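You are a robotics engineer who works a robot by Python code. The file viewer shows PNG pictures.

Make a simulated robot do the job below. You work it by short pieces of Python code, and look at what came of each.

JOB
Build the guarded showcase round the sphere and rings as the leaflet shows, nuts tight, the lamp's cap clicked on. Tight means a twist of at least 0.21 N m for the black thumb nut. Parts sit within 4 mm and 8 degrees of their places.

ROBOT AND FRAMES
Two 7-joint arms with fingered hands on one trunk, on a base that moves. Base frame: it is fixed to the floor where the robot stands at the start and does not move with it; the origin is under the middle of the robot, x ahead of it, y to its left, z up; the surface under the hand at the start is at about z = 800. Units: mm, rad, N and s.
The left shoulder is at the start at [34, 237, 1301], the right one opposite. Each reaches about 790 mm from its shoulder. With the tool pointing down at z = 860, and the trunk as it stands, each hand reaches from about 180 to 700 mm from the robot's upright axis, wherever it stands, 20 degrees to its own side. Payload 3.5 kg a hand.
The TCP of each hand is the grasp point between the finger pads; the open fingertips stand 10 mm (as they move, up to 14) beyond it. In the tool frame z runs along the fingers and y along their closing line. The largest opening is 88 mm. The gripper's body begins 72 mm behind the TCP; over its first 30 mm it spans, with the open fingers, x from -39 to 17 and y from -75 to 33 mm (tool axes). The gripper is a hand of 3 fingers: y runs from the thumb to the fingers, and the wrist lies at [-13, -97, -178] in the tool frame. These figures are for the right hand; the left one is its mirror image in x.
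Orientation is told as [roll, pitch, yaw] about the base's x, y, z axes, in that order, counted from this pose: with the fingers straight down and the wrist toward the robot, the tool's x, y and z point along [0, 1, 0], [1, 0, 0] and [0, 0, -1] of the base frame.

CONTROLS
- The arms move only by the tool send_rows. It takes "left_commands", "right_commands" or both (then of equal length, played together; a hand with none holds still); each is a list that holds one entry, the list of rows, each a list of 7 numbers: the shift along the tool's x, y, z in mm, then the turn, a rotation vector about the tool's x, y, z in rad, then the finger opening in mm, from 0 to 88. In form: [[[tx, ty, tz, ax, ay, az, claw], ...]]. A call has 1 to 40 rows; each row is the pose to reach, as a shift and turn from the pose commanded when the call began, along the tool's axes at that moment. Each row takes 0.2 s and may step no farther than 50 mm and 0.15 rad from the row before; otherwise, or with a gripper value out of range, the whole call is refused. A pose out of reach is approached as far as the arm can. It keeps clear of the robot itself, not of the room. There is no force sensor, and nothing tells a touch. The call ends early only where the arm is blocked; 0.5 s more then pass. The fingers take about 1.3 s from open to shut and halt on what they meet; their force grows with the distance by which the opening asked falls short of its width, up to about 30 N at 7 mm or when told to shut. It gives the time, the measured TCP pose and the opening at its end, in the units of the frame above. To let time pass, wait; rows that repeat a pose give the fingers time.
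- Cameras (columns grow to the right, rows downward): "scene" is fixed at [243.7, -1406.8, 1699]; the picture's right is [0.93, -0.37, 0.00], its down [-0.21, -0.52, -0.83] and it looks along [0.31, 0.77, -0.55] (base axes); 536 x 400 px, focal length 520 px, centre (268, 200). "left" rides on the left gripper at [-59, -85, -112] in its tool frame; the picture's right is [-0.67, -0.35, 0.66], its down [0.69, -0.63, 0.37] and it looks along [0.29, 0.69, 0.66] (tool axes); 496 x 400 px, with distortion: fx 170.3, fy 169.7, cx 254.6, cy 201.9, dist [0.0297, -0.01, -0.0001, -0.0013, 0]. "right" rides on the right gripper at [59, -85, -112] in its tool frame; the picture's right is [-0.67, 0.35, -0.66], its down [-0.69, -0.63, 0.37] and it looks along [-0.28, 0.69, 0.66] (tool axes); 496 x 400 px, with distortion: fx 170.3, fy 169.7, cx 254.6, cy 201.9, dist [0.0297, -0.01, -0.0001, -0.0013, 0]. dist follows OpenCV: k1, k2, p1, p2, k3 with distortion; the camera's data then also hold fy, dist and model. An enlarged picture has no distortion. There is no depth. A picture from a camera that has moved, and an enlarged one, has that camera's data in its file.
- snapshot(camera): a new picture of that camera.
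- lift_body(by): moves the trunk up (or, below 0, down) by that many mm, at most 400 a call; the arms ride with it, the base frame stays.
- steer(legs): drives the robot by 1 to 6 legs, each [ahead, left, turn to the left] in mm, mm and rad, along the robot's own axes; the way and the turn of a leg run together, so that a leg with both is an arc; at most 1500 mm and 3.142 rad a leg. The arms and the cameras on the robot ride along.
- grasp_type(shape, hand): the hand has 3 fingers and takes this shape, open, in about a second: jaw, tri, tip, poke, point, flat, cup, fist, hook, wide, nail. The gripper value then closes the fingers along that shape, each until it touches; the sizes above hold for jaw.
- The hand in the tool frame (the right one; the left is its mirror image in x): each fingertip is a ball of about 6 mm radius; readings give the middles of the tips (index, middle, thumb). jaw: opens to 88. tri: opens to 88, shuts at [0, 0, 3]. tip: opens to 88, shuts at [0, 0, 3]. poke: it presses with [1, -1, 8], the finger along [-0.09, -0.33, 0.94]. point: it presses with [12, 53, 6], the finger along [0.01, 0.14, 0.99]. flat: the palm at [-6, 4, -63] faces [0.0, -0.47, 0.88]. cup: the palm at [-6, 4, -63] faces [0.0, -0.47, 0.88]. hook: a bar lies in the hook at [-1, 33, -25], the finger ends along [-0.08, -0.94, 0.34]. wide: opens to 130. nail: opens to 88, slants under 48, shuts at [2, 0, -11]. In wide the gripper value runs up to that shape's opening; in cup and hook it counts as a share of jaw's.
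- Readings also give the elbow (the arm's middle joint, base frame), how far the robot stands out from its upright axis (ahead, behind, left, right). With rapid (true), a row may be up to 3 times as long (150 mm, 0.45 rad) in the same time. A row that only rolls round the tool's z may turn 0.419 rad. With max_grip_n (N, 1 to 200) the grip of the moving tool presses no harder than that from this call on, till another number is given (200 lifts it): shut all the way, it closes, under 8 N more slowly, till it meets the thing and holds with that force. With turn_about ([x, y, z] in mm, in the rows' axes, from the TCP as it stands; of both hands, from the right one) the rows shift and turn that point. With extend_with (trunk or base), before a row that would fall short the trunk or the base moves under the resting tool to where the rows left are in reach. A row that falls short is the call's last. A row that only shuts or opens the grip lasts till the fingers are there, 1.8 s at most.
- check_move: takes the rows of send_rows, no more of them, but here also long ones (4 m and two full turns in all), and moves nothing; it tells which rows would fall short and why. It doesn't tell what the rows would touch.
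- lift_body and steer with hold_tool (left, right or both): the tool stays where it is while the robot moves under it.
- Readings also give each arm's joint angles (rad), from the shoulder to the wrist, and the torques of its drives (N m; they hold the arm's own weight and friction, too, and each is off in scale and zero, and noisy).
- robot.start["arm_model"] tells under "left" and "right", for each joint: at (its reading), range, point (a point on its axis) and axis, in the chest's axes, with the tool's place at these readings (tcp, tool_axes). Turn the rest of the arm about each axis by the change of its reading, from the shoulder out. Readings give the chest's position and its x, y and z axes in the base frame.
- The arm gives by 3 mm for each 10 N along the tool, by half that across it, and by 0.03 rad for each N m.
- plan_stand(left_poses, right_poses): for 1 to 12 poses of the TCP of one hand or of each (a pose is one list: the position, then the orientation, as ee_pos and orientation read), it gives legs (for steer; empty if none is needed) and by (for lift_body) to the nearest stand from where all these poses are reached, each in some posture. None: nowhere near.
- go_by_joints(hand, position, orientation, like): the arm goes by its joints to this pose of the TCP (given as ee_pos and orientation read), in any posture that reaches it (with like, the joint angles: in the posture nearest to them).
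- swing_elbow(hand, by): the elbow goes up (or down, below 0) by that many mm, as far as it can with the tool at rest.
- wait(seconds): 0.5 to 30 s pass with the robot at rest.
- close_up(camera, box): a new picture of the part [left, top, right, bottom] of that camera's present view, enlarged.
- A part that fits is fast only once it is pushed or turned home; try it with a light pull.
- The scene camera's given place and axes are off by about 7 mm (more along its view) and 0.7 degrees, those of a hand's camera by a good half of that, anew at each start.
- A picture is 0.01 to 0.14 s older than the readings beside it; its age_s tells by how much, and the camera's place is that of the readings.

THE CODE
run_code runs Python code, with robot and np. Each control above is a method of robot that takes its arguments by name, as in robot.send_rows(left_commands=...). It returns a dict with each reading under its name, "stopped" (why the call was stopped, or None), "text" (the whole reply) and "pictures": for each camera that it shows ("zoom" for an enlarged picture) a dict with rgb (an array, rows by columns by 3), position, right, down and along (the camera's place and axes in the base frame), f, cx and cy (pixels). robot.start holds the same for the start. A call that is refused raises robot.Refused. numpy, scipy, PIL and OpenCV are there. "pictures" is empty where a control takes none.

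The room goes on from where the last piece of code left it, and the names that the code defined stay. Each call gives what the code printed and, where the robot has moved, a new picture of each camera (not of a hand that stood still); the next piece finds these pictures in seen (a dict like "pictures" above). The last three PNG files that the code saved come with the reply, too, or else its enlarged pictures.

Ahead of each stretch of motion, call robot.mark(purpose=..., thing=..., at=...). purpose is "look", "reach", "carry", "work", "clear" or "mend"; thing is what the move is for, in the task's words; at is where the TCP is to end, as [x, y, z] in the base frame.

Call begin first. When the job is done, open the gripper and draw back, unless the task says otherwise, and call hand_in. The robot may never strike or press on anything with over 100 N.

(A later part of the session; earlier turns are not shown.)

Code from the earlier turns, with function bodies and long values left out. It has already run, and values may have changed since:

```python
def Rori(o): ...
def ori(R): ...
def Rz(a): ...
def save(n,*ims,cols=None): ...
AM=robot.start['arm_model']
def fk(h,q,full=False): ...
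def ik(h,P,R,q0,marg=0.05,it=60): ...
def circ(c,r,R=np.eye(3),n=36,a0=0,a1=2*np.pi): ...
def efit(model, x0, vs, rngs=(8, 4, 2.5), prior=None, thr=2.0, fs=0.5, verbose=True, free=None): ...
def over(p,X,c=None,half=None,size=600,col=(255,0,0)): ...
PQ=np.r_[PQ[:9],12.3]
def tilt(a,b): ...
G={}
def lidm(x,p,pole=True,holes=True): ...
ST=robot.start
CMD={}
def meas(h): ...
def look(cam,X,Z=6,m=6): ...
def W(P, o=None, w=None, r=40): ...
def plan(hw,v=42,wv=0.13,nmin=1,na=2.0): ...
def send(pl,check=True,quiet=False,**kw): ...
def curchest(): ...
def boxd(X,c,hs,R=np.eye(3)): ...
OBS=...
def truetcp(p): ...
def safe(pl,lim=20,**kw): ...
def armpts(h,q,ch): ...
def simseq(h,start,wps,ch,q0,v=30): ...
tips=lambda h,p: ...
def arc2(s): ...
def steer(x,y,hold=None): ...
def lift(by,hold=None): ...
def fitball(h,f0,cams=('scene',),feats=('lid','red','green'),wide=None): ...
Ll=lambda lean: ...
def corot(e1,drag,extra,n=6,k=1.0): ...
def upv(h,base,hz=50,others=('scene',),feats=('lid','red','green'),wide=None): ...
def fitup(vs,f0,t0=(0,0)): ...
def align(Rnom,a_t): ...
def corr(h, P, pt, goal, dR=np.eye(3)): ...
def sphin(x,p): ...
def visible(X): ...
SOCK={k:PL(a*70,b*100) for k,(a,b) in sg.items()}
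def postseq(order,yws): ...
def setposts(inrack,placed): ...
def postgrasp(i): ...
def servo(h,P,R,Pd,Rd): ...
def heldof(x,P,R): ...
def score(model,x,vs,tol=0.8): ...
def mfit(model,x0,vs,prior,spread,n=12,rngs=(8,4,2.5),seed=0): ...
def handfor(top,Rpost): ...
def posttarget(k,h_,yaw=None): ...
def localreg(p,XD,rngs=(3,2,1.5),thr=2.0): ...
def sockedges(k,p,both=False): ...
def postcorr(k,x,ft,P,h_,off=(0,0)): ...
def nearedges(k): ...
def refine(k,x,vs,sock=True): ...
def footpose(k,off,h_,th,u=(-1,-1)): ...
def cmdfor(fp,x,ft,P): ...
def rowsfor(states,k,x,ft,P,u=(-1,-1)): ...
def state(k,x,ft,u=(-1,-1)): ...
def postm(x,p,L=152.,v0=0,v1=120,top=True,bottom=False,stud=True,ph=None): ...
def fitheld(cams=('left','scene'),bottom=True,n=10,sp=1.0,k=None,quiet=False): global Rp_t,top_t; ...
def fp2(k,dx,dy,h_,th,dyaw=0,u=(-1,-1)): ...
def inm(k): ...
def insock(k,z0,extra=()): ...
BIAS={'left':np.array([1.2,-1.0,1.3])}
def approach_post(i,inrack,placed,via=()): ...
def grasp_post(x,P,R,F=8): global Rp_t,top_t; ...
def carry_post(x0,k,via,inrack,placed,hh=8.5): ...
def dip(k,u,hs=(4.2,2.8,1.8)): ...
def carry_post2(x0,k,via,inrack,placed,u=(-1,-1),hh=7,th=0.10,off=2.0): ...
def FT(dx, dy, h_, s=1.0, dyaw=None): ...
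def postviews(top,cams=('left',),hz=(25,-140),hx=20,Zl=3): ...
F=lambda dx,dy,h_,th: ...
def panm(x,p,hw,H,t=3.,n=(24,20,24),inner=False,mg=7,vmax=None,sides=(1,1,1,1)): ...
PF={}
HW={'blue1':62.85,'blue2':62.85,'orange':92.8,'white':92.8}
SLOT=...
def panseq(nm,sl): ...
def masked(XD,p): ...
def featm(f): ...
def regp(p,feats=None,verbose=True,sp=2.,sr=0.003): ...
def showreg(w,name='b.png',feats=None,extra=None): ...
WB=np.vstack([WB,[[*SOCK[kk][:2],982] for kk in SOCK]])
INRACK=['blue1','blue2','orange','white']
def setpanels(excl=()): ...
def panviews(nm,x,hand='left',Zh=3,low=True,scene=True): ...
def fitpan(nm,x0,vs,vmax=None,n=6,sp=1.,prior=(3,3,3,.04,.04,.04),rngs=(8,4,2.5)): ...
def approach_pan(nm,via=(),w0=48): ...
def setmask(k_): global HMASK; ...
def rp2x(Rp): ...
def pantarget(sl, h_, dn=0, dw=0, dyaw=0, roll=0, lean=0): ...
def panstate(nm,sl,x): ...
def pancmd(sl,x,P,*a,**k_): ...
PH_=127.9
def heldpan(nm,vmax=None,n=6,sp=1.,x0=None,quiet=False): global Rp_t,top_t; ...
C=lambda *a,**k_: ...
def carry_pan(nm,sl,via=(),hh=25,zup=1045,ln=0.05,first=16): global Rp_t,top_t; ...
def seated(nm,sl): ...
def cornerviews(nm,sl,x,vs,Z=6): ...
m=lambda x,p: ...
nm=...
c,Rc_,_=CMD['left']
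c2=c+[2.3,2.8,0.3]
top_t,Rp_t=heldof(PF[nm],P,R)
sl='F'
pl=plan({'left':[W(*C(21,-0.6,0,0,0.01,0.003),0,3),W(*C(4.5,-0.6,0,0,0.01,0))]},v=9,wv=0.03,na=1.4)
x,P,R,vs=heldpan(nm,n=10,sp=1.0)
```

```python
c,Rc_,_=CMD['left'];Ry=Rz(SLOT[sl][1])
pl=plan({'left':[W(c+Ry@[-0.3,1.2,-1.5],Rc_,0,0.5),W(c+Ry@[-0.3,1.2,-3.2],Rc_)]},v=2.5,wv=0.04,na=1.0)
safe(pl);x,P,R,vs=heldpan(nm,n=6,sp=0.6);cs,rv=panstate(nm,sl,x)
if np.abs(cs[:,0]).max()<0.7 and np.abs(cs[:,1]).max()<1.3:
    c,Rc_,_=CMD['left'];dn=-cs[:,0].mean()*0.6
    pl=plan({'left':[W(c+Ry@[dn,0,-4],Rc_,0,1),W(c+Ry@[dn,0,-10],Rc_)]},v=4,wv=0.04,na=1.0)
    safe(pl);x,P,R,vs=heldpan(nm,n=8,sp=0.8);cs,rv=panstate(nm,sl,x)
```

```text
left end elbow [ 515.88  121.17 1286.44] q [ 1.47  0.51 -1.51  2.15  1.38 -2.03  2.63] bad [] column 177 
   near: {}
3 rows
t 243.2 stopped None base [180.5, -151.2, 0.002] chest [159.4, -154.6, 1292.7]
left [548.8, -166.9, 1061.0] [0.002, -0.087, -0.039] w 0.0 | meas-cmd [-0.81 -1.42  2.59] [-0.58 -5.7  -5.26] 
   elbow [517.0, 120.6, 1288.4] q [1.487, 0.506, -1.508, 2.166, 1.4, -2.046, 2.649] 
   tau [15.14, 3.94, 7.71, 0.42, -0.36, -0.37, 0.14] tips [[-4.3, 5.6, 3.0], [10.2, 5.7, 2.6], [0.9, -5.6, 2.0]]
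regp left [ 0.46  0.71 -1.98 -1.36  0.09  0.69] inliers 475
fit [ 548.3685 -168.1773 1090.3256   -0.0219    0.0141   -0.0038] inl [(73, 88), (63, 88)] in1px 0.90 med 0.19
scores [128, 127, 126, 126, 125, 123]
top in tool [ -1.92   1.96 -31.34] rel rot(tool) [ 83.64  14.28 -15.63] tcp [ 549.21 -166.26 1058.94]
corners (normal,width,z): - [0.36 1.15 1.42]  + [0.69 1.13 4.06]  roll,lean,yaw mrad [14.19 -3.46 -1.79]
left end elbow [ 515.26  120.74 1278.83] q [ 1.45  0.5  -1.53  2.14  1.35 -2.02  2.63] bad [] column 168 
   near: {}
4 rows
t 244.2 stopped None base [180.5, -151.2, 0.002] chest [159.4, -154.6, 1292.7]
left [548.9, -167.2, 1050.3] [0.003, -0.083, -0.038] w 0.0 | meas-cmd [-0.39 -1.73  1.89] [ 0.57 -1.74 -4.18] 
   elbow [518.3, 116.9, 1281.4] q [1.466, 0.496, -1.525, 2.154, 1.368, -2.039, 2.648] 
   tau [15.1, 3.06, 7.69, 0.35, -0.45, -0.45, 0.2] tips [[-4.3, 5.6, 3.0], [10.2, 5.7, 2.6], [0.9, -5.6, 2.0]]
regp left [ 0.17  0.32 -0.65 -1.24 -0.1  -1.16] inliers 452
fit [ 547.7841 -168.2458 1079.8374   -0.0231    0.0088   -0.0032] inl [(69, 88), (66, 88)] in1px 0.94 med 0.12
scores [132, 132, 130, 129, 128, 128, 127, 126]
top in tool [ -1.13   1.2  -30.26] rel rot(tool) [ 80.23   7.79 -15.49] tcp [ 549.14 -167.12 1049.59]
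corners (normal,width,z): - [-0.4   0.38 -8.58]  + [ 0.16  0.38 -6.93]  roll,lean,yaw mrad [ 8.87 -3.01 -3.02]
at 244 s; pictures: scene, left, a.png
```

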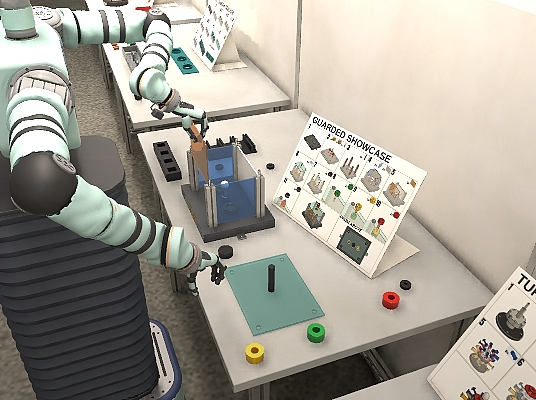

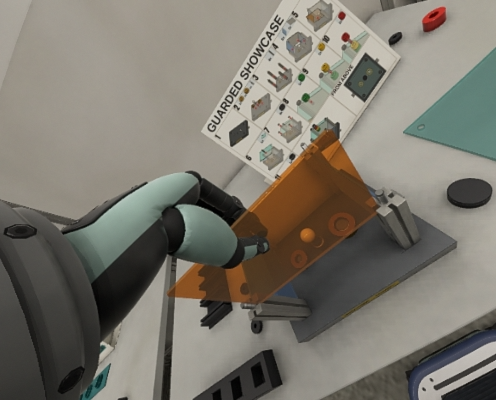

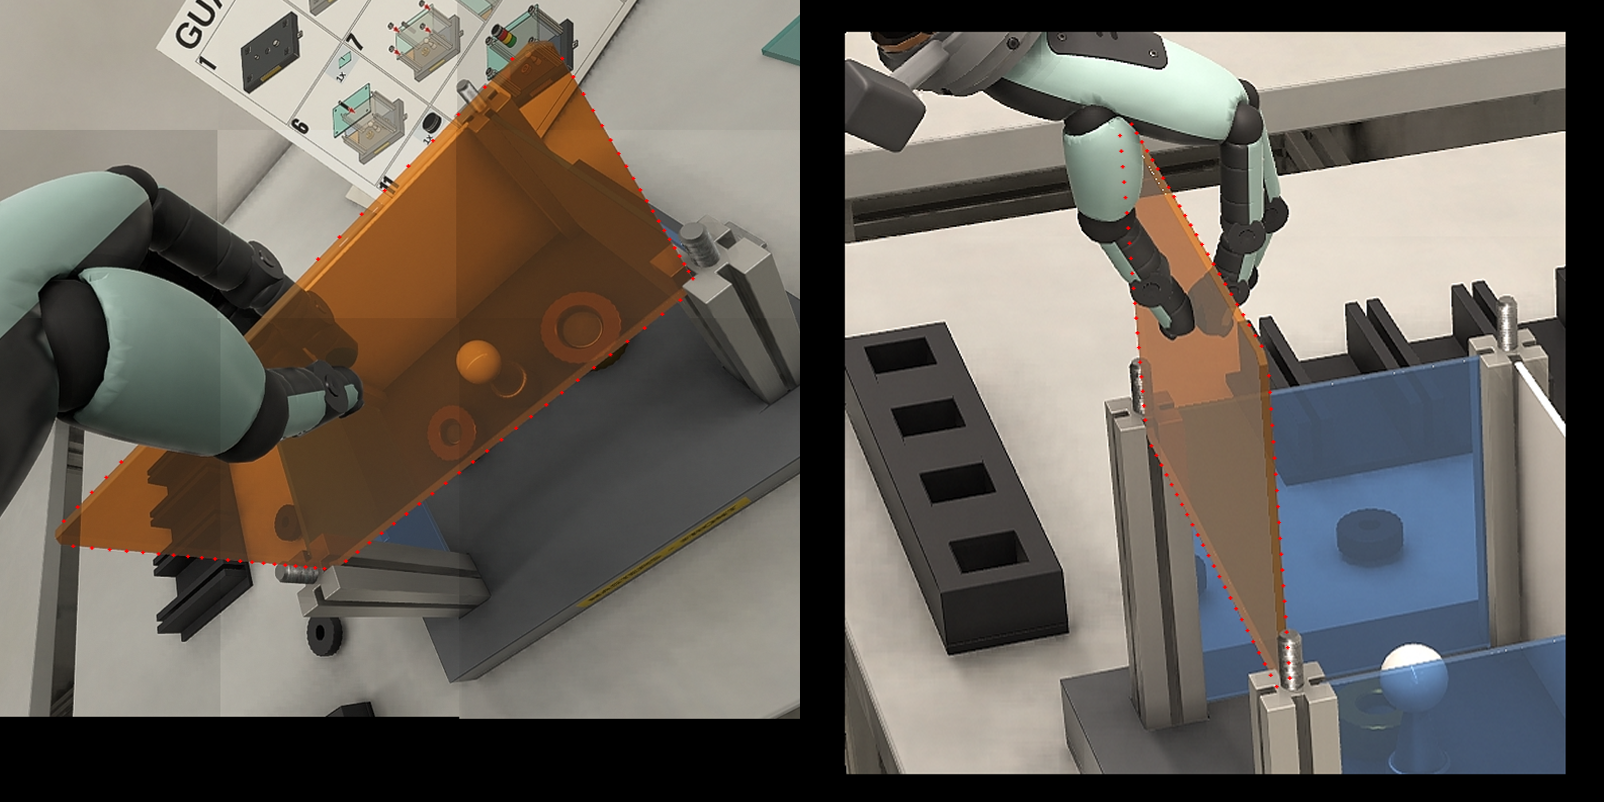

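```python
pl=plan({'left':[W(*C(-30,0,0,0,0.002,0),0,5),W(*C(-115,0,0,0,0,0),0,3),W(*C(-128.8,0,0,0,0,0))]},v=17,wv=0.04,na=2.5)
safe(pl)
P1=meas('left')[0];ztop=P1[2]-top_t[2];print('top by hand',ztop)
if ztop<962.5:
    c,Rc_,_=CMD['left'];robot.mark(purpose='clear',thing='orange panel',at=[float(c[0]),float(c[1]),995.])
    send({'left':[(c,Rc_,24)]})
setmask('open');b,yw,_=SLOT[sl];x0=np.array([b[0],b[1],957.9,yw,0,0])
w=look('left',WB,Z=3);regp(w)
m=lambda x,p:masked(panm(x,p,HW[nm]-12,PH_,sides=(1,0,0,1)),p)
y=mfit(m,x0,[w],[1,.3,3,.003,.005,.005],np.array([.3,0,1,0,0,0]),n=4);showreg(w,extra=m(y,w)[0])
```

```text
left end elbow [ 496.92  114.88 1198.42] q [ 1.23  0.4  -1.71  1.93  0.96 -1.82  2.56] bad [] column 86 
   near: {'postFL': (52, 8, 'palm')}
9 rows
t 246.5 stopped None base [180.5, -151.2, 0.002] chest [159.3, -154.5, 1292.7]
left [550.7, -164.2, 929.2] [-0.006, -0.08, -0.037] w 0.0 | meas-cmd [0.99 0.79 1.84] [ 0.51 -1.64 -6.91] 
   elbow [494.4, 120.6, 1196.7] q [1.223, 0.403, -1.696, 1.946, 0.965, -1.845, 2.564] 
   tau [14.78, 1.55, 6.95, 1.54, -0.43, -0.43, 0.15] tips [[-4.3, 5.6, 3.0], [10.2, 5.7, 2.6], [0.9, -5.6, 2.0]]
top by hand 959.4571486246351
1 rows
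t 247.9 stopped None base [180.5, -151.2, 0.002] chest [159.2, -154.6, 1292.7]
left [550.9, -164.3, 929.6] [-0.005, -0.083, -0.035] w 22.4 | meas-cmd [1.19 0.69 2.24] [ 1.41 -4.67 -4.83] 
   elbow [498.1, 118.9, 1195.7] q [1.225, 0.403, -1.696, 1.946, 0.967, -1.847, 2.564] 
   tau [14.43, 2.14, 6.73, 1.95, -0.31, -0.25, 0.23] tips [[-5.0, 17.9, 4.7], [11.0, 17.8, 2.7], [-0.8, -18.2, 2.9]]
regp left [ 0.55  0.51 -0.14  1.7   0.96 -2.05] inliers 324
fit [ 549.0249 -167.5023  957.967    -0.0198    0.0007   -0.0175] inl [(27, 48)] in1px 0.96 med 0.05
scores [26, 25, 24, 18]
at 248 s; pictures: scene, left, b.png
```

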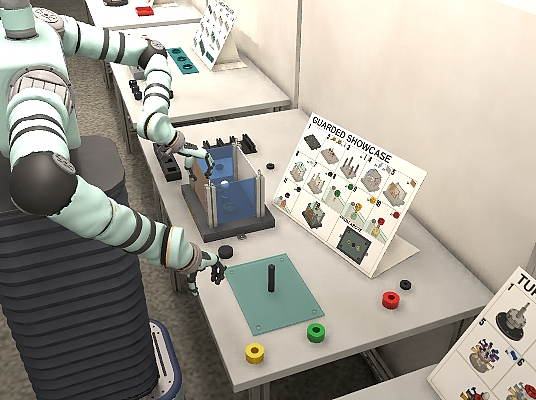

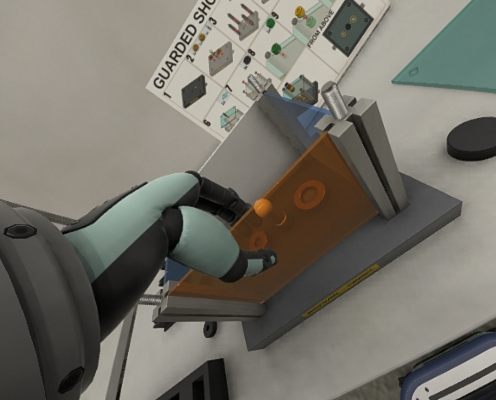

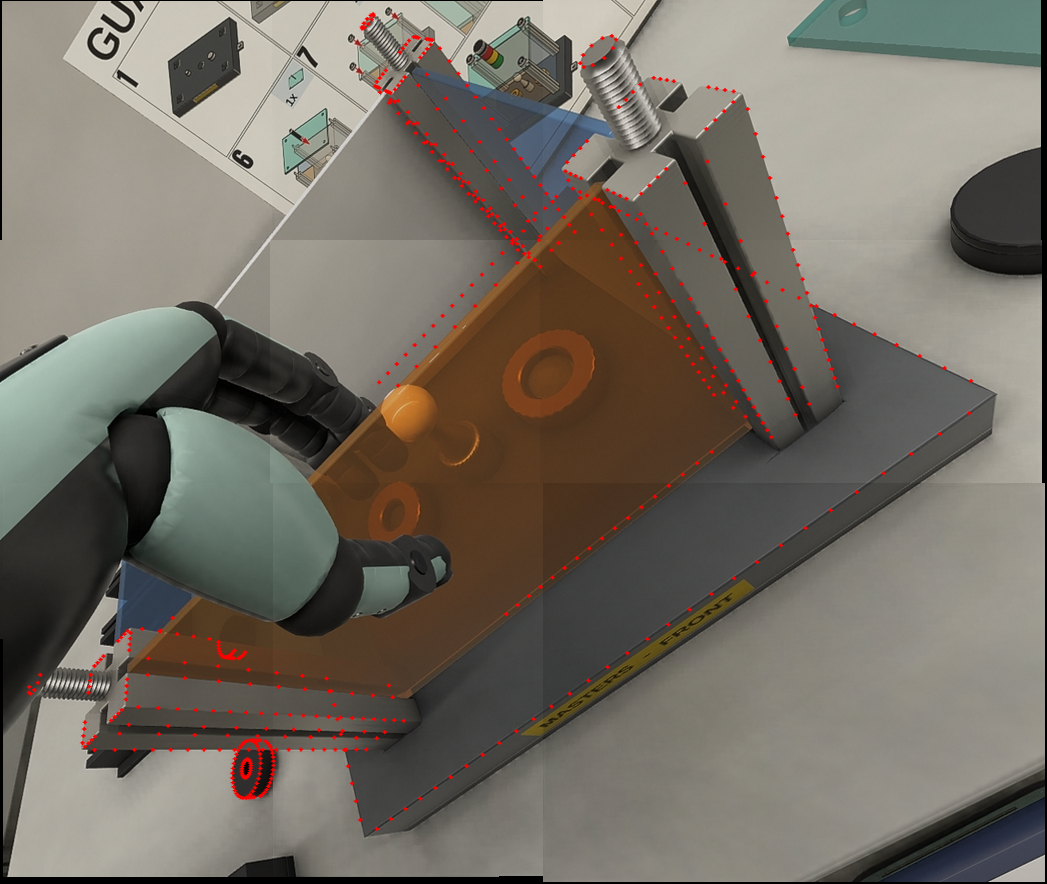

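```python
print(np.array(AM['left']['range']).T,np.array(AM['right']['range']).T)
INRACK.clear();setpanels();setposts([],['FL','BL','BR','FR'])
OBS['case']=([618.3,-168.9,894],[72,102,64],Rz(PQ[3]))
OBS['rack']=([747,179,817],[90,50,17],np.eye(3))
OBS.pop('pole',None)
for yw in (0.1,0.35,0.6):
    print('yaw',yw)
    simseq('right',meas('right'),[W([610,-546,925],yw,36,25),W([610,-546,846],yw,0,0),W([610,-546,1000],yw,0,60),W([613,-420,1045],yw,0,60),W([618,-169,1045],yw,0,10),W([618,-169,1005],yw,0,0)],curchest(),ST['right_joint angles'])
simseq('left',meas('left'),[W([551,-164,1000],None,24,20),W([575,75,1005],-1.2,40,0)],curchest(),ST['left_joint angles'])
```

```text
[[-1.15 -0.4  -2.57  0.03 -2.86 -2.86 -3.  ]
 [ 2.97  2.57  2.57  2.51  2.86  2.86  3.  ]] [[-1.15 -0.4  -2.57  0.03 -2.86 -2.86 -3.  ]
 [ 2.97  2.57  2.57  2.51  2.86  2.86  3.  ]]
yaw 0.1
right end elbow [ 457.59 -467.99 1140.45] q [ 0.93  0.47 -1.06  1.9   1.05 -1.93  1.88] bad [] column 155 
   near: {}
   min joint margins [0.88 0.87 1.51 0.32 1.67 0.82 1.07]
yaw 0.35
right end elbow [ 465.84 -493.69 1170.23] q [ 1.    0.59 -1.14  1.92  1.04 -1.62  1.6 ] bad [] column 180 
   near: {}
   min joint margins [0.92 0.91 1.42 0.35 1.49 1.16 1.36]
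yaw 0.6
right end elbow [ 484.77 -509.71 1237.78] q [ 1.22  0.72 -1.39  1.92  1.06 -1.2   1.39] bad [] column 215 
   near: {}
   min joint margins [0.96 0.89 1.15 0.39 0.84 1.62 1.61]
left end elbow [ 426.44  269.82 1421.38] q [ 1.9   1.15 -2.55  1.97  0.35  0.25  0.99] bad [] column 93 
   near: {'postFL': (57, 0, 'palm'), 'case': (34, 0, 'palm')}
   min joint margins [1.06 0.82 0.02 0.25 1.73 0.94 0.43]
at 248 s; pictures: none, as the robot has not moved
```

```python
def track(h,q,poses,ch,marg=0.02):
    c,Rc=ch;rg=np.array(AM[h]['range']);out=[]
    for P,R in poses:
        q,ok=ik(h,Rc.T@(np.array(P)-c),Rc.T@R,q,marg=marg);X,rr,e=armpts(h,q,ch)
        dmin=min((boxd(X,*o)-rr)[:-1].min() for o in OBS.values());col=(boxd(X[4:16],[c[0]-20,c[1],c[2]-255-300],[180,160,300])-rr[4:16]).min()
        chs=(boxd(X[12:],[c[0]-10,c[1],c[2]-60],[110,150,200])-rr[12:]).min()
        out.append((q.copy(),ok,np.minimum(q-rg[:,0],rg[:,1]-q).min(),dmin,col,chs,e))
    return out
def line(P0,y0,P1,y1,n=None):
    n=n or int(max(np.linalg.norm(np.array(P1)-P0)/30,abs(y1-y0)/0.1))+1
    return [(np.array(P0)+(np.array(P1)-P0)*t,Rori([0,0,y0+(y1-y0)*t])) for t in np.linspace(0,1,n+1)[1:]]
def sweep(h,q,P,y0,ch,step=0.15,lim=3.3):
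    res=[]
    for s_ in(1,-1):
        ys=y0+s_*np.arange(1,int(lim/step))*step;tr=track(h,q,[(P,Rori([0,0,y_])) for y_ in ys],ch);last=y0;why='end';qp=q
        for y_,t in zip(ys,tr):
            jump=np.abs(t[0]-qp).max();qp=t[0]
            if not t[1] or t[2]<0.1 or t[3]<20 or t[4]<25 or t[5]<40 or jump>0.6:
                why=('ik' if not t[1] else 'lim%d'%np.minimum(t[0]-np.array(AM[h]['range'])[:,0],np.array(AM[h]['range'])[:,1]-t[0]).argmin() if t[2]<0.1 else 'obs' if t[3]<20 else 'col' if t[4]<25 else 'chest' if t[5]<40 else 'jump');break
            last=y_
        res.append((round(last,2),why))
    return res
STUD={kk:np.r_[SOCK[kk][:2],979.7] for kk in SOCK}
ch=curchest();q=np.array(ST['left_joint angles']);P0=np.array([551,-164,1000.])
q=track('left',q,line(meas('left')[0],0,P0,0),ch)[-1][0]
for y0 in (0,-0.5):
    tr=track('left',q,line(P0,0,[585,62,1000],y0*0.3)+line([585,62,1000],y0*0.3,[585,62,811],y0),ch);q1=tr[-1][0];print('nut1',y0,q1,min(t[2] for t in tr),min(t[3] for t in tr),tr[-1][6])
    for kk in ('FL','BL','FR','BR'):
        Ps=STUD[kk]-[0,0,2];tr=track('left',q1,line([585,62,811],y0,[585,62,1000],y0)+line([585,62,1000],y0,Ps,-0.4),ch)
        print('  ',kk,tr[-1][0],sweep('left',tr[-1][0],Ps,-0.4,ch))
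```

```text
nut1 0 [ 0.85  0.91 -1.67  1.77  0.4  -1.07  2.09] 0.23846545746627612 50.46003282826095 [ 405.18  279.5  1172.62]
   FL [ 1.21  0.91 -1.61  2.24  0.84 -1.34  1.88] [(np.float64(0.35), 'lim6'), (np.float64(-1.45), 'lim2')]
   BL [ 1.32  0.79 -1.59  1.7   1.02 -0.94  1.43] [(np.float64(0.8), 'lim6'), (np.float64(-2.5), 'ik')]
   FR [ 1.34  0.24 -1.55  1.77  1.06 -1.57  2.05] [(np.float64(0.2), 'lim6'), (np.float64(-3.25), 'ik')]
   BR [ 1.4   0.19 -1.51  1.23  1.12 -1.13  1.51] [(np.float64(0.65), 'ik'), (np.float64(-1.75), 'ik')]
nut1 -0.5 [ 0.87  0.99 -1.68  1.71  0.25 -0.55  1.53] 0.24103480041612535 83.03917030600428 [ 398.48  295.42 1189.13]
   FL [ 1.29  0.9  -1.7   2.24  0.82 -1.3   1.94] [(np.float64(0.2), 'lim6'), (np.float64(-1.45), 'lim2')]
   BL [ 1.44  0.78 -1.75  1.7   1.   -0.84  1.52] [(np.float64(0.8), 'lim6'), (np.float64(-0.85), 'jump')]
   FR [ 1.42  0.24 -1.62  1.77  1.08 -1.5   2.1 ] [(np.float64(0.2), 'lim6'), (np.float64(-3.1), 'lim4')]
   BR [ 1.5   0.19 -1.65  1.23  1.18 -1.03  1.57] [(np.float64(0.65), 'ik'), (np.float64(-1.75), 'ik')]
at 248 s; pictures: none, as the robot has not moved
```

```python
def nullfam(h,q,P,R,ch,step=0.12,n=14):
    c,Rc=ch;Pl=Rc.T@(np.array(P)-c);Rl=Rc.T@R;fam=[q.copy()]
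    for s_ in(1,-1):
        qq=q.copy();dprev=None
        for i in range(n):
            p,Rt,pts,axs=fk(h,qq,True);J=np.vstack([np.cross(axs,p-pts).T/200,axs.T]);d=np.linalg.svd(J)[2][-1]
            if dprev is None: d=d*np.sign(d[2])*s_
            elif d@dprev<0: d=-d
            dprev=d;qq,ok=ik(h,Pl,Rl,qq+d*step*2,marg=0.05)
            if not ok: break
            fam.append(qq.copy()) if s_==1 else fam.insert(0,qq.copy())
    return fam
def famreport(h,P,y0,ch,qi,every=2):
    R=Rori([0,0,y0]);c,Rc=ch;q,ok=ik(h,Rc.T@(P-c),Rc.T@R,qi)
    if not ok: print('no ik');return
    for qq in nullfam(h,q,P,R,ch)[::every]:
        e=armpts(h,qq,ch)[2];r=sweep(h,qq,P,y0,ch);print('   elbow',e.round(),'q',qq,'range %.2f'%(r[0][0]-r[1][0]),[(float(a),b) for a,b in r])
for kk in ('FL','BL'):
    print('left',kk);famreport('left',STUD[kk]-[0,0,2],-0.4,ch,[1.0,0.8,-1.2,1.9,1.1,-1.4,1.4])
```

```text
left FL
   elbow [ 498.   68. 1428.] q [ 2.03  0.44 -2.52  2.21  0.41 -0.93  2.89] range 0.00 [(-0.4, 'lim6'), (-0.4, 'lim2')]
   elbow [ 498.   68. 1428.] q [ 2.03  0.44 -2.52  2.21  0.41 -0.93  2.89] range 0.00 [(-0.4, 'lim6'), (-0.4, 'lim2')]
   elbow [ 498.   68. 1428.] q [ 2.03  0.44 -2.52  2.21  0.41 -0.93  2.89] range 0.00 [(-0.4, 'lim6'), (-0.4, 'lim2')]
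   elbow [ 503.  133. 1398.] q [ 1.87  0.63 -2.33  2.22  0.56 -1.    2.57] range 3.60 [(0.05, 'lim6'), (-3.55, 'end')]
   elbow [ 496.  189. 1353.] q [ 1.66  0.78 -2.11  2.23  0.68 -1.11  2.28] range 3.75 [(0.2, 'lim6'), (-3.55, 'end')]
   elbow [ 479.  231. 1298.] q [ 1.41  0.88 -1.83  2.24  0.78 -1.23  2.04] range 2.10 [(0.2, 'lim6'), (-1.9, 'lim2')]
   elbow [ 454.  257. 1239.] q [ 1.14  0.91 -1.54  2.24  0.85 -1.37  1.83] range 1.65 [(0.35, 'lim6'), (-1.3, 'lim2')]
   elbow [ 421.  265. 1176.] q [ 0.87  0.86 -1.24  2.23  0.9  -1.52  1.64] range 3.90 [(0.35, 'lim6'), (-3.55, 'end')]
   elbow [ 380.  253. 1112.] q [ 0.61  0.74 -0.96  2.23  0.91 -1.67  1.44] range 3.90 [(0.35, 'lim5'), (-3.55, 'end')]
   elbow [ 332.  214. 1052.] q [ 0.39  0.53 -0.71  2.22  0.89 -1.82  1.21] range 3.60 [(0.05, 'col'), (-3.55, 'end')]
   elbow [ 284.  150. 1010.] q [ 0.22  0.27 -0.51  2.21  0.81 -1.93  0.94] range 3.30 [(-0.25, 'col'), (-3.55, 'end')]
   elbow [246.  73. 995.] q [ 0.09 -0.01 -0.35  2.2   0.68 -1.98  0.65] range 0.00 [(-0.4, 'col'), (-0.4, 'col')]
   elbow [ 221.   -5. 1006.] q [ 0.01 -0.29 -0.22  2.19  0.51 -1.96  0.33] range 0.00 [(-0.4, 'lim1'), (-0.4, 'col')]
   elbow [ 218.  -21. 1011.] q [-0.   -0.35 -0.2   2.19  0.48 -1.94  0.26] range 0.00 [(-0.4, 'lim1'), (-0.4, 'lim1')]
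   elbow [ 218.  -21. 1011.] q [-0.   -0.35 -0.2   2.19  0.48 -1.94  0.26] range 0.00 [(-0.4, 'lim1'), (-0.4, 'lim1')]
left BL
   elbow [ 505.   77. 1406.] q [ 1.95  0.44 -2.52  1.68  0.4  -0.39  2.53] range 0.00 [(-0.4, 'lim2'), (-0.4, 'lim2')]
   elbow [ 505.   77. 1406.] q [ 1.95  0.44 -2.52  1.68  0.4  -0.39  2.53] range 0.00 [(-0.4, 'lim2'), (-0.4, 'lim2')]
   elbow [ 506.   86. 1403.] q [ 1.93  0.47 -2.48  1.68  0.47 -0.4   2.43] range 2.10 [(-0.4, 'lim2'), (-2.5, 'ik')]
   elbow [ 508.  122. 1385.] q [ 1.83  0.58 -2.32  1.69  0.71 -0.49  2.08] range 3.60 [(1.1, 'lim6'), (-2.5, 'ik')]
   elbow [ 505.  162. 1353.] q [ 1.68  0.69 -2.09  1.69  0.88 -0.63  1.78] range 2.10 [(0.95, 'lim6'), (-1.15, 'lim2')]
   elbow [ 496.  197. 1307.] q [ 1.48  0.77 -1.81  1.7   0.99 -0.81  1.55] range 1.65 [(0.8, 'lim6'), (-0.85, 'lim2')]
   elbow [ 480.  219. 1252.] q [ 1.25  0.79 -1.49  1.7   1.03 -1.    1.37] range 3.30 [(0.8, 'lim6'), (-2.5, 'ik')]
   elbow [ 459.  223. 1192.] q [ 1.01  0.73 -1.17  1.7   1.04 -1.2   1.21] range 3.45 [(0.95, 'lim6'), (-2.5, 'ik')]
   elbow [ 432.  206. 1131.] q [ 0.8   0.6  -0.85  1.69  1.   -1.4   1.05] range 3.75 [(1.25, 'lim6'), (-2.5, 'ik')]
   elbow [ 401.  166. 1078.] q [ 0.63  0.39 -0.57  1.68  0.92 -1.58  0.86] range 3.15 [(0.65, 'col'), (-2.5, 'ik')]
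   elbow [ 373.  105. 1044.] q [ 0.52  0.14 -0.3   1.67  0.78 -1.71  0.64] range 2.40 [(-0.1, 'col'), (-2.5, 'ik')]
   elbow [ 352.   36. 1035.] q [ 0.48 -0.12 -0.06  1.67  0.6  -1.77  0.39] range 0.00 [(-0.4, 'col'), (-0.4, 'col')]
   elbow [ 340.  -25. 1048.] q [ 0.49 -0.35  0.17  1.67  0.41 -1.76  0.13] range 0.00 [(-0.4, 'lim1'), (-0.4, 'lim1')]
   elbow [ 340.  -24. 1047.] q [ 0.49 -0.34  0.16  1.67  0.42 -1.76  0.14] range 0.00 [(-0.4, 'lim1'), (-0.4, 'lim1')]
   elbow [ 340.  -24. 1047.] q [ 0.49 -0.34  0.16  1.67  0.42 -1.76  0.14] range 0.00 [(-0.4, 'lim1'), (-0.4, 'lim1')]
at 248 s; pictures: none, as the robot has not moved
```

```python
LIDYAW=0.3;Rg=Rori([0,0,LIDYAW]);pole_t=np.array([-1.5,-1.5,0])
gp=np.r_[G['lid'][:2],848]-Rg@pole_t;BIAS['right']=np.array([0.7,-1.5,1.0])
c,Rc_,_=CMD['left'];cr=CMD['right'][0];g=gp-BIAS['right']
robot.mark(purpose='reach',thing='lid, by its pole',at=[float(v) for v in gp])
pl=plan({'left':[W([c[0],c[1]+1,1002],Rc_,24,18),W([578,72,990],-0.3,44)],'right':[W([560,-552,925],0.35,38,40),W([g[0],g[1],912],Rg,38,22),W(g,Rg,38)]},v=34,na=2.5)
safe(pl)
LIDB=np.array([[a,b,c_] for a in (515,705) for b in (-670,-420) for c_ in (800,890)],float)
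w=look('right',np.vstack([LIDB,[[551,-345,800],[660,-740,800],[490,-740,800]]]),Z=3);regp(w,['lid','cap','green','yellow','plate']);P,R=truetcp(w)
print(P,ori(R),'pole in tool',R.T@(np.r_[G['lid'][:2],P[2]]-P));showreg(w,feats=['lid','cap','green','yellow','plate'],extra=tips('right',w))
s=look('scene',LIDB);save('a.png',over(s,np.vstack([lidm(G['lid'],s)[0],tips('right',w)]),size=900))
```

```text
left end elbow [ 382.76  334.54 1316.47] q [ 1.24  1.34 -1.71  2.24  0.74 -0.92  1.65] bad [] column 91 
   near: {'postFL': (56, 0, 'palm'), 'case': (31, 0, 'palm')}
right end elbow [ 288.38 -658.53 1174.72] q [ 0.35  1.18 -0.88  1.56  1.11 -0.49  0.39] bad [] column 242 
   near: {}
11 rows
t 251.2 stopped None base [180.5, -151.2, 0.002] chest [159.7, -152.0, 1293.6]
left [577.7, 70.4, 989.8] [0.0, -0.001, -0.302] w 42.8 | meas-cmd [-0.3 -1.6 -0.2] [-0.3  -0.96 -2.  ] 
   elbow [383.6, 336.0, 1318.0] q [1.237, 1.339, -1.705, 2.257, 0.742, -0.941, 1.662] 
   tau [11.82, 5.07, 6.23, 1.26, -0.28, 0.22, 0.12] tips [[-5.1, 27.3, 4.2], [9.0, 27.9, 3.3], [-0.2, -28.9, 1.9]]
right [611.0, -546.8, 847.3] [0.006, 0.005, 0.3] w 37.9 | meas-cmd [ 0.5  -4.53  0.3 ] [ 4.25  6.55 -0.02] 
   elbow [288.5, -660.7, 1183.2] q [0.361, 1.208, -0.904, 1.562, 1.145, -0.468, 0.367] 
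   tau [7.73, 10.3, 5.31, 1.7, -0.03, 0.23, 0.01] tips [[4.5, 25.2, 4.1], [-9.6, 24.8, 2.6], [0.1, -25.4, 3.4]]
regp right [-1.   -0.85 -0.24  0.72 -0.74 -2.04] inliers 241
[ 610.02 -547.77  847.11] [0.01 0.   0.3 ] pole in tool [1.97 0.81 0.01]
at 251 s; pictures: scene, right, left, b.png, a.png
```

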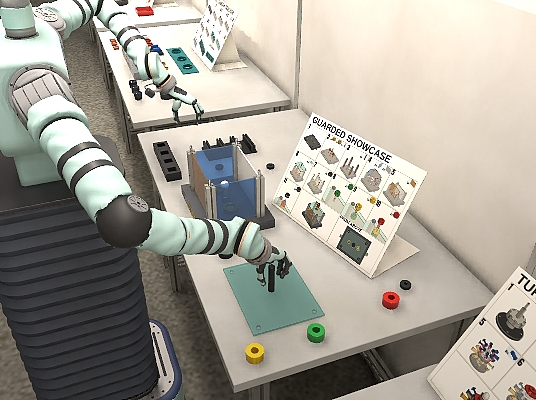

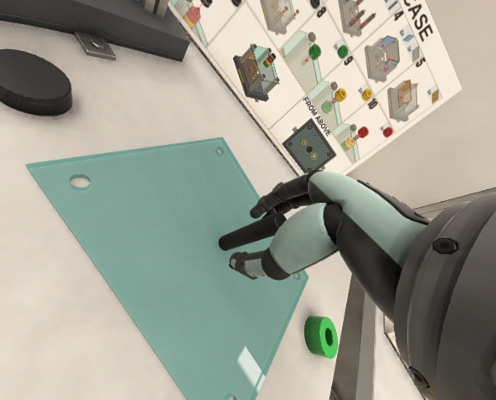

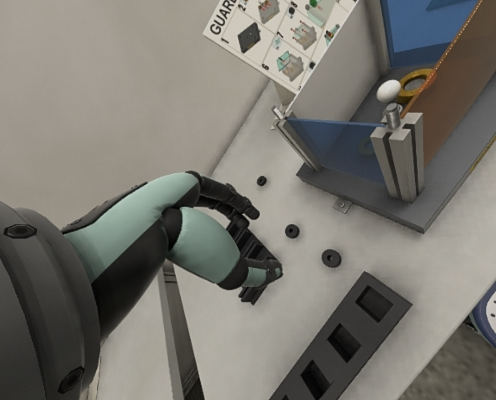

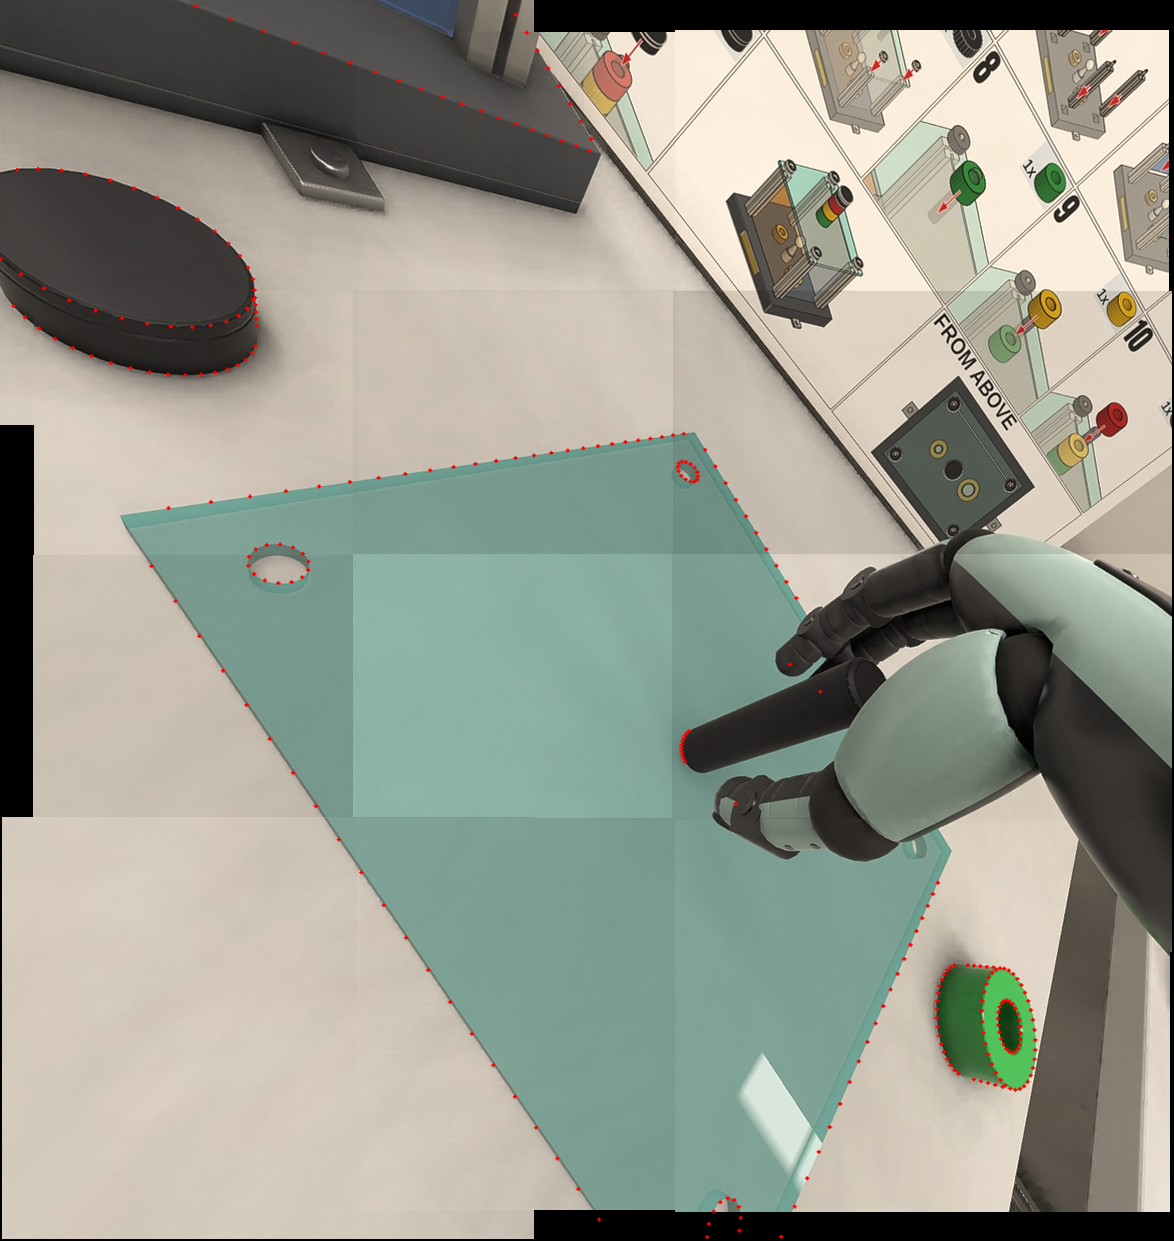

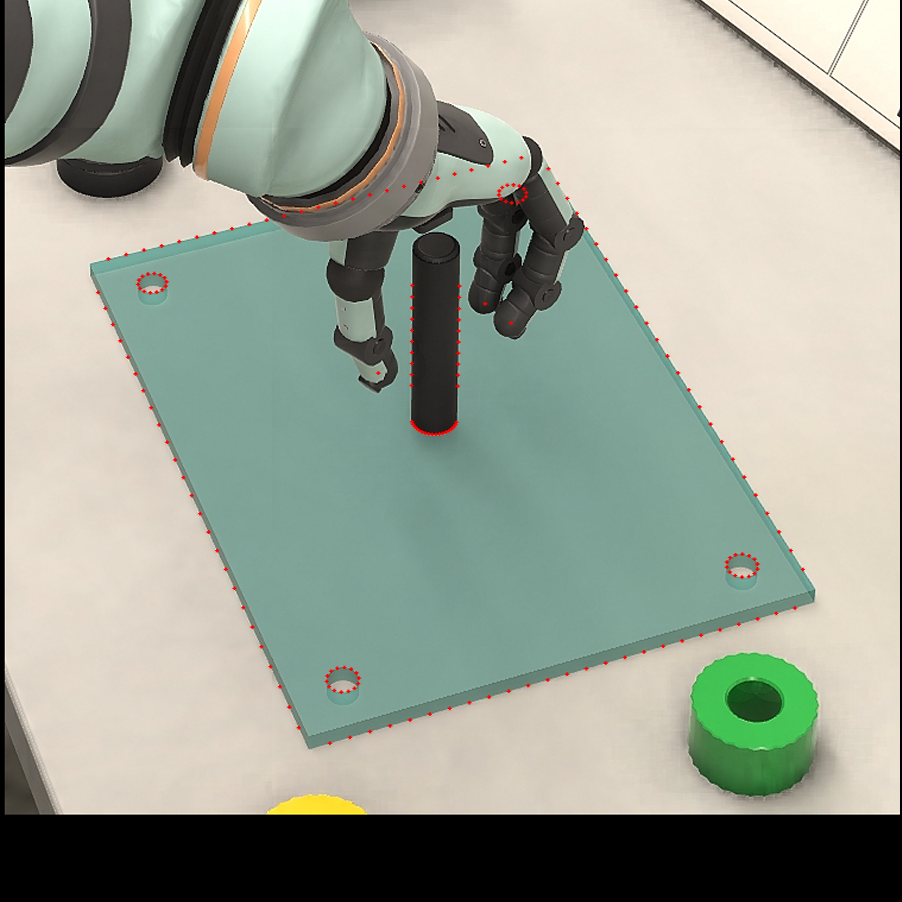

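```python
L0_=G['lid'].copy()
y=efit(lambda x,p:circ([L0_[0],L0_[1],x[0]],x[1],n=24),[885,6.4],[s],prior=[5,2],rngs=(5,3,2));print('pole top',y)
c,Rc_,_=CMD['right'];c2=c+R@[3.3,2.2,0]
send({'right':[(c2,Rc_,28),(c2,Rc_,0)]},max_grip_n=15)
setmask('shut')
w=look('right',np.vstack([LIDB,[[551,-345,800],[660,-740,800],[490,-740,800]]]),Z=3);regp(w,['cap','green','yellow','plate']);P,R=truetcp(w)
s=look('scene',LIDB)
def lidmx(x,p): return masked(lidm(np.r_[x[:6],L0_[6:]],p),p)
xl=mfit(lidmx,L0_[:6],[w,s],[3,3,2,.03,.02,.02],np.array([.5,.5,.3,.003,.002,.002]),n=3)
lid_t,Rl_t=heldof(xl,P,R);print('lid in tool',lid_t,'moved',xl-L0_[:6])
save('a.png',over(s,np.vstack([lidmx(xl,s)[0],tips('right',w)]),c=P,half=150,size=700),over(w,tips('right',w),c=P,half=200,size=700))
```

```text
fit [883.8322   7.6018] inl [(20, 24)] in1px 0.95 med 0.14
pole top [883.83   7.6 ]
2 rows
t 253.3 stopped None base [180.5, -151.2, 0.002] chest [159.4, -152.1, 1293.6]
right [612.2, -543.0, 848.7] [0.006, 0.004, 0.3] w 6.1 | meas-cmd [ 0.57 -4.53  1.69] [ 4.55  5.59 -0.01] 
   elbow [289.9, -660.7, 1179.4] q [0.358, 1.199, -0.895, 1.571, 1.124, -0.48, 0.389] 
   tau [8.51, 9.93, 5.71, 1.35, -0.16, 0.2, 0.02] tips [[4.7, 4.9, 2.9], [-9.6, 10.5, 2.6], [1.4, -10.6, 1.9]]
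regp right [-1.09 -0.99 -0.67  1.73 -1.12  1.11] inliers 127
fit [ 611.495  -547.712   806.0369   -0.0248   -0.0005   -0.0006] inl [(102, 194), (156, 194)] in1px 0.90 med 0.19
scores [243, 243, 240]
lid in tool [-4.22 -0.88 42.02] moved [ 1.29 -2.06  0.08 -0.   -0.   -0.  ]
at 253 s; pictures: scene, right, a.png
```

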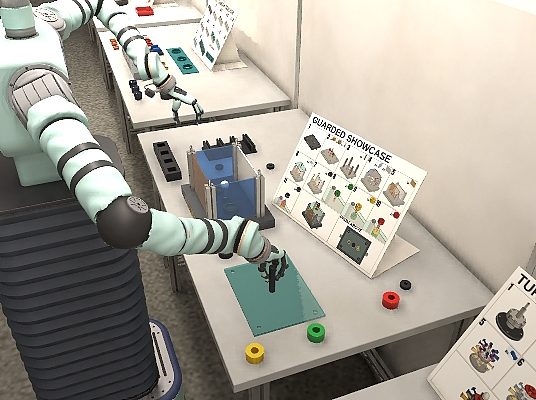

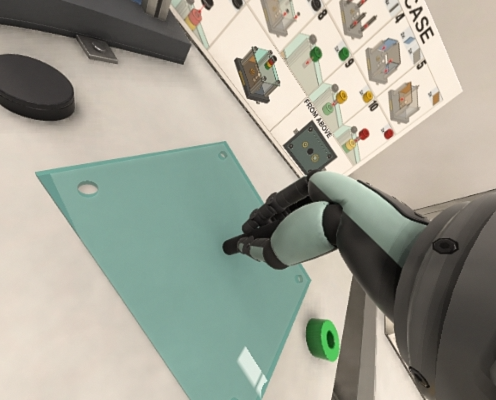

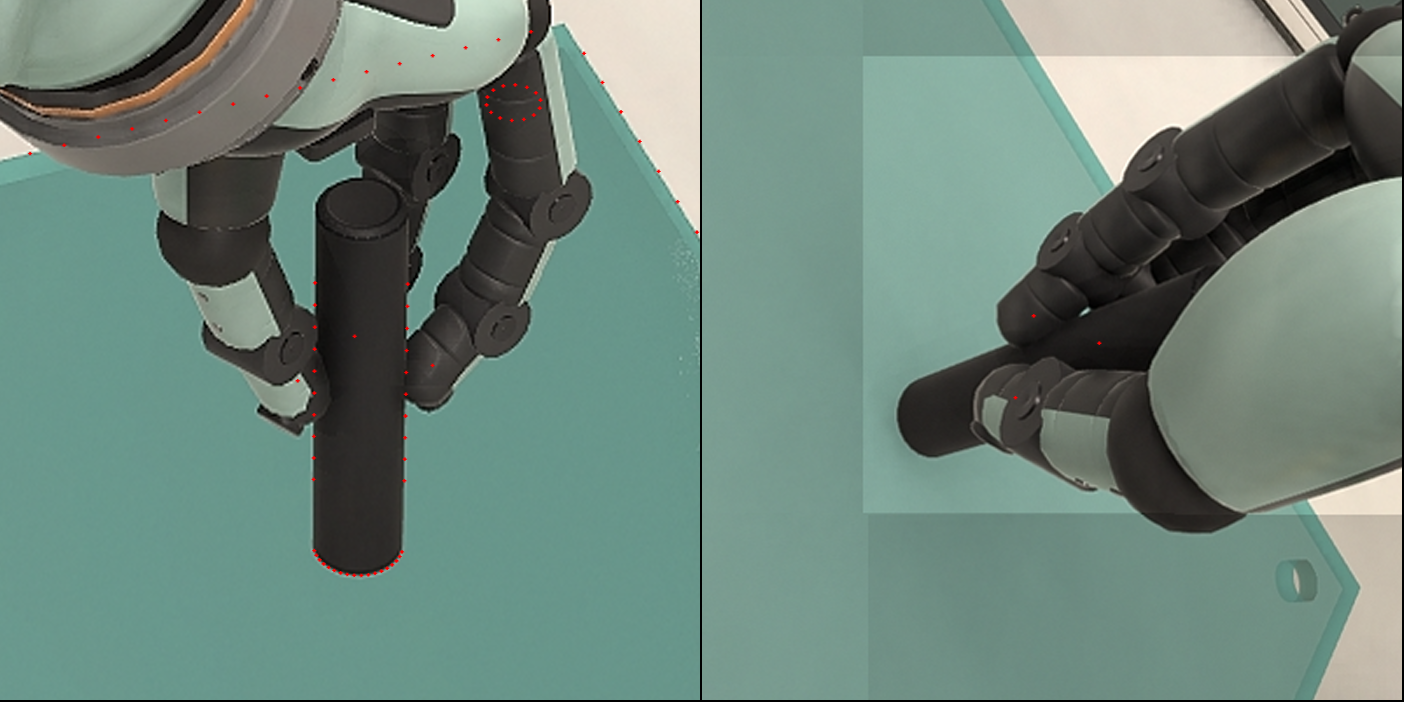

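```python
robot.mark(purpose='mend',thing='lid, grip on its pole',at=[611.,-546.,848.])
c,Rc_,_=CMD['right'];c2=c+R@[-2.2,0.3,0]
send({'right':[(c,Rc_,20),(c2,Rc_,20)]},max_grip_n=30)
def lidviews(x,hands=('right',),feats=None,extra=None,Z=3):
    R_=tilt(x[4],x[5])@Rz(x[3]);bb=np.array([x[:3]+R_@[a*96,b*126,c_] for a in(-1,1) for b in(-1,1) for c_ in(-10,30)]);vs=[]
    for h in hands:
        w=look(h,np.vstack([bb,extra if extra is not None else WB]),Z=Z);regp(w,feats);vs.append(w)
    return vs+[look('scene',np.vstack([bb,x[:3]+[0,0,85]]))]
EX=np.array([[551,-345,800],[660,-740,800],[490,-740,800],[720,-300,830]],float)
vs=lidviews(xl,feats=['cap','green','yellow','plate'],extra=EX);P,R=truetcp(vs[0])
xl=mfit(lidmx,xl,vs,[3,3,2,.03,.02,.02],np.array([.7,.7,.3,.003,.002,.002]),n=3)
lid_t,Rl_t=heldof(xl,P,R);print('lid in tool',lid_t,'moved',xl-L0_[:6])
save('a.png',over(vs[1],np.vstack([lidmx(xl,vs[1])[0],tips('right',vs[0])]),c=P,half=150,size=700),over(vs[0],tips('right',vs[0]),c=P,half=200,size=700))
```

```text
2 rows
t 254.7 stopped None base [180.5, -151.2, 0.002] chest [159.5, -151.9, 1293.6]
right [612.6, -543.4, 847.7] [0.006, 0.005, 0.3] w 21.0 | meas-cmd [ 0.03 -2.91  0.7 ] [ 4.25  6.55 -0.02] 
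   elbow [292.9, -660.2, 1180.4] q [0.363, 1.199, -0.899, 1.564, 1.133, -0.478, 0.38] 
   tau [8.29, 9.67, 5.04, 1.57, 0.0, 0.21, -0.03] tips [[5.5, 16.1, 2.9], [-9.2, 16.4, 2.9], [0.0, -16.5, 2.4]]
regp right [-0.25 -1.09  1.2   1.93 -4.17  0.55] inliers 119
fit [ 611.8628 -548.1028  805.9349   -0.0228    0.0006   -0.0009] inl [(122, 194), (165, 194)] in1px 1.00 med 0.12
scores [290, 284, 284]
lid in tool [-3.7  -2.06 43.29] moved [ 1.65 -2.45 -0.03 -0.    0.   -0.  ]
at 255 s; pictures: scene, right, a.png
```

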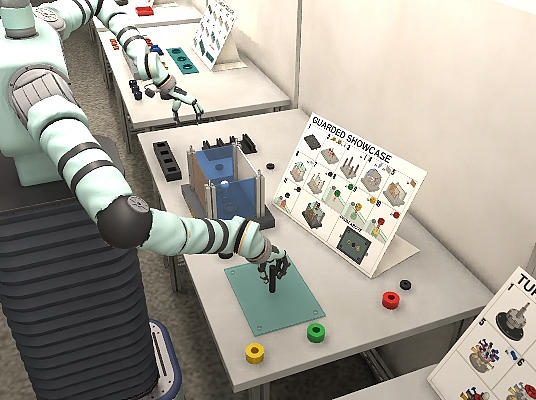

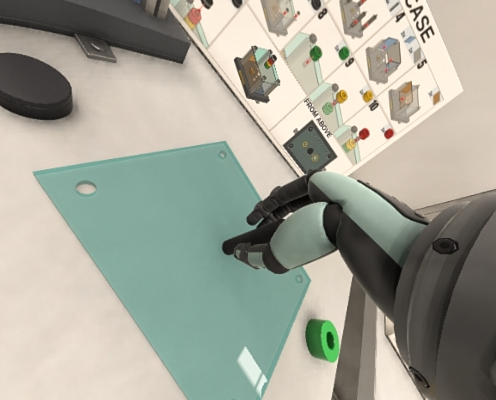

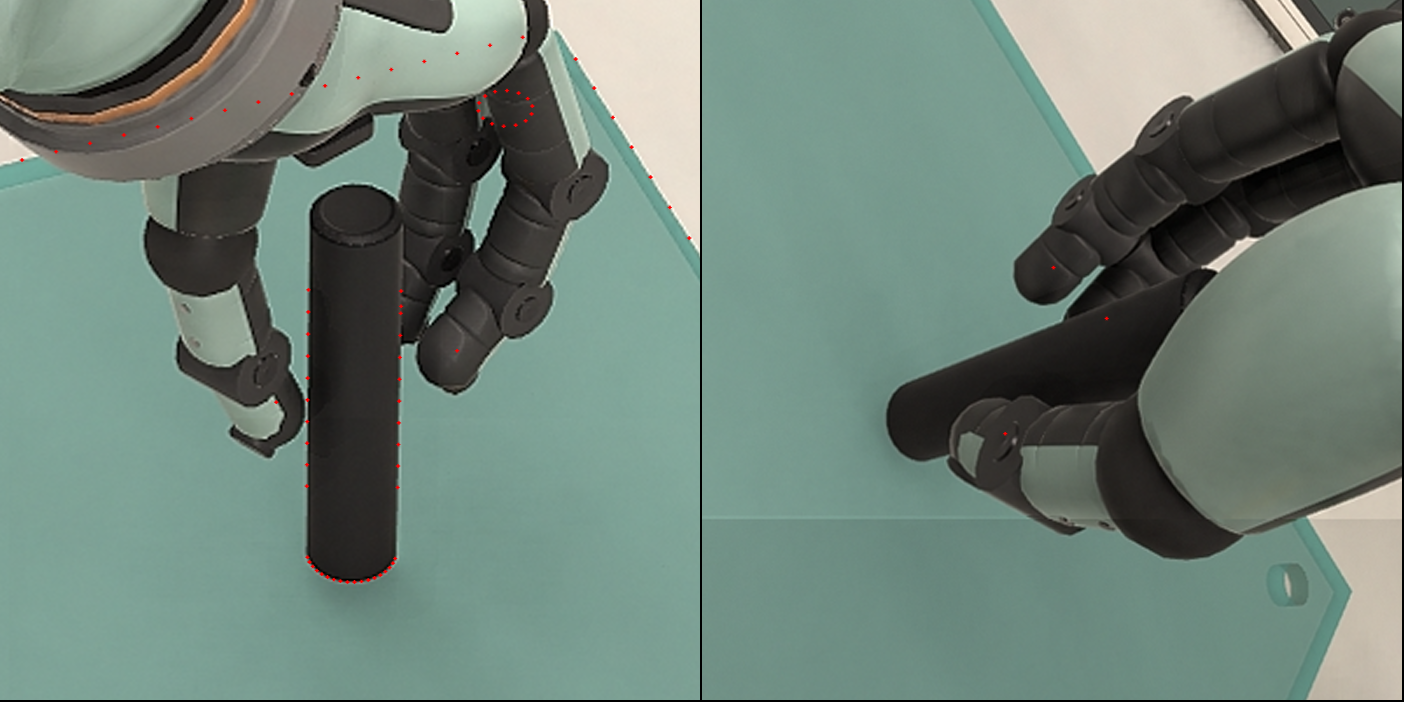

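```python
c,Rc_,_=CMD['right'];c2=c+R@[-1.8,-0.3,0]
send({'right':[(c2,Rc_,17),(c2,Rc_,8.5)]},max_grip_n=30)
robot.mark(purpose='carry',thing='lid onto the studs',at=[618.,-169.,1008.])
vs=lidviews(xl,feats=['cap','green','yellow','plate'],extra=EX);P,R=truetcp(vs[0])
xl=mfit(lidmx,xl,vs,[3,3,2,.03,.02,.02],np.array([.7,.7,.3,.003,.002,.002]),n=3)
lid_t,Rl_t=heldof(xl,P,R);print('lid in tool',lid_t,'moved',xl-L0_[:6])
save('a.png',over(vs[1],np.vstack([lidmx(xl,vs[1])[0],tips('right',vs[0])]),c=P,half=150,size=700),over(vs[0],tips('right',vs[0]),c=P,half=200,size=700))
```

```text
2 rows
t 256.0 stopped None base [180.5, -151.2, 0.002] chest [159.8, -152.1, 1293.6]
right [613.2, -544.7, 848.3] [0.004, 0.004, 0.3] w 11.2 | meas-cmd [ 0.38 -2.41  1.32] [ 2.64  5.   -0.01] 
   elbow [292.9, -660.2, 1180.4] q [0.363, 1.199, -0.904, 1.557, 1.14, -0.469, 0.368] 
   tau [7.82, 10.11, 5.53, 2.28, 0.03, 0.35, 0.07] tips [[4.9, 6.3, 0.9], [-9.4, 13.5, 3.3], [2.2, -7.0, 0.9]]
regp right [-1.07 -1.08  0.58  1.14 -2.66 -1.7 ] inliers 114
fit [ 615.9086 -550.3454  805.8679   -0.0179    0.001    -0.0012] inl [(126, 194), (156, 194)] in1px 0.98 med 0.12
scores [283, 283, 282]
lid in tool [-5.55  2.1  43.21] moved [ 5.7  -4.7  -0.09  0.    0.   -0.  ]
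at 256 s; pictures: scene, right, a.png
```

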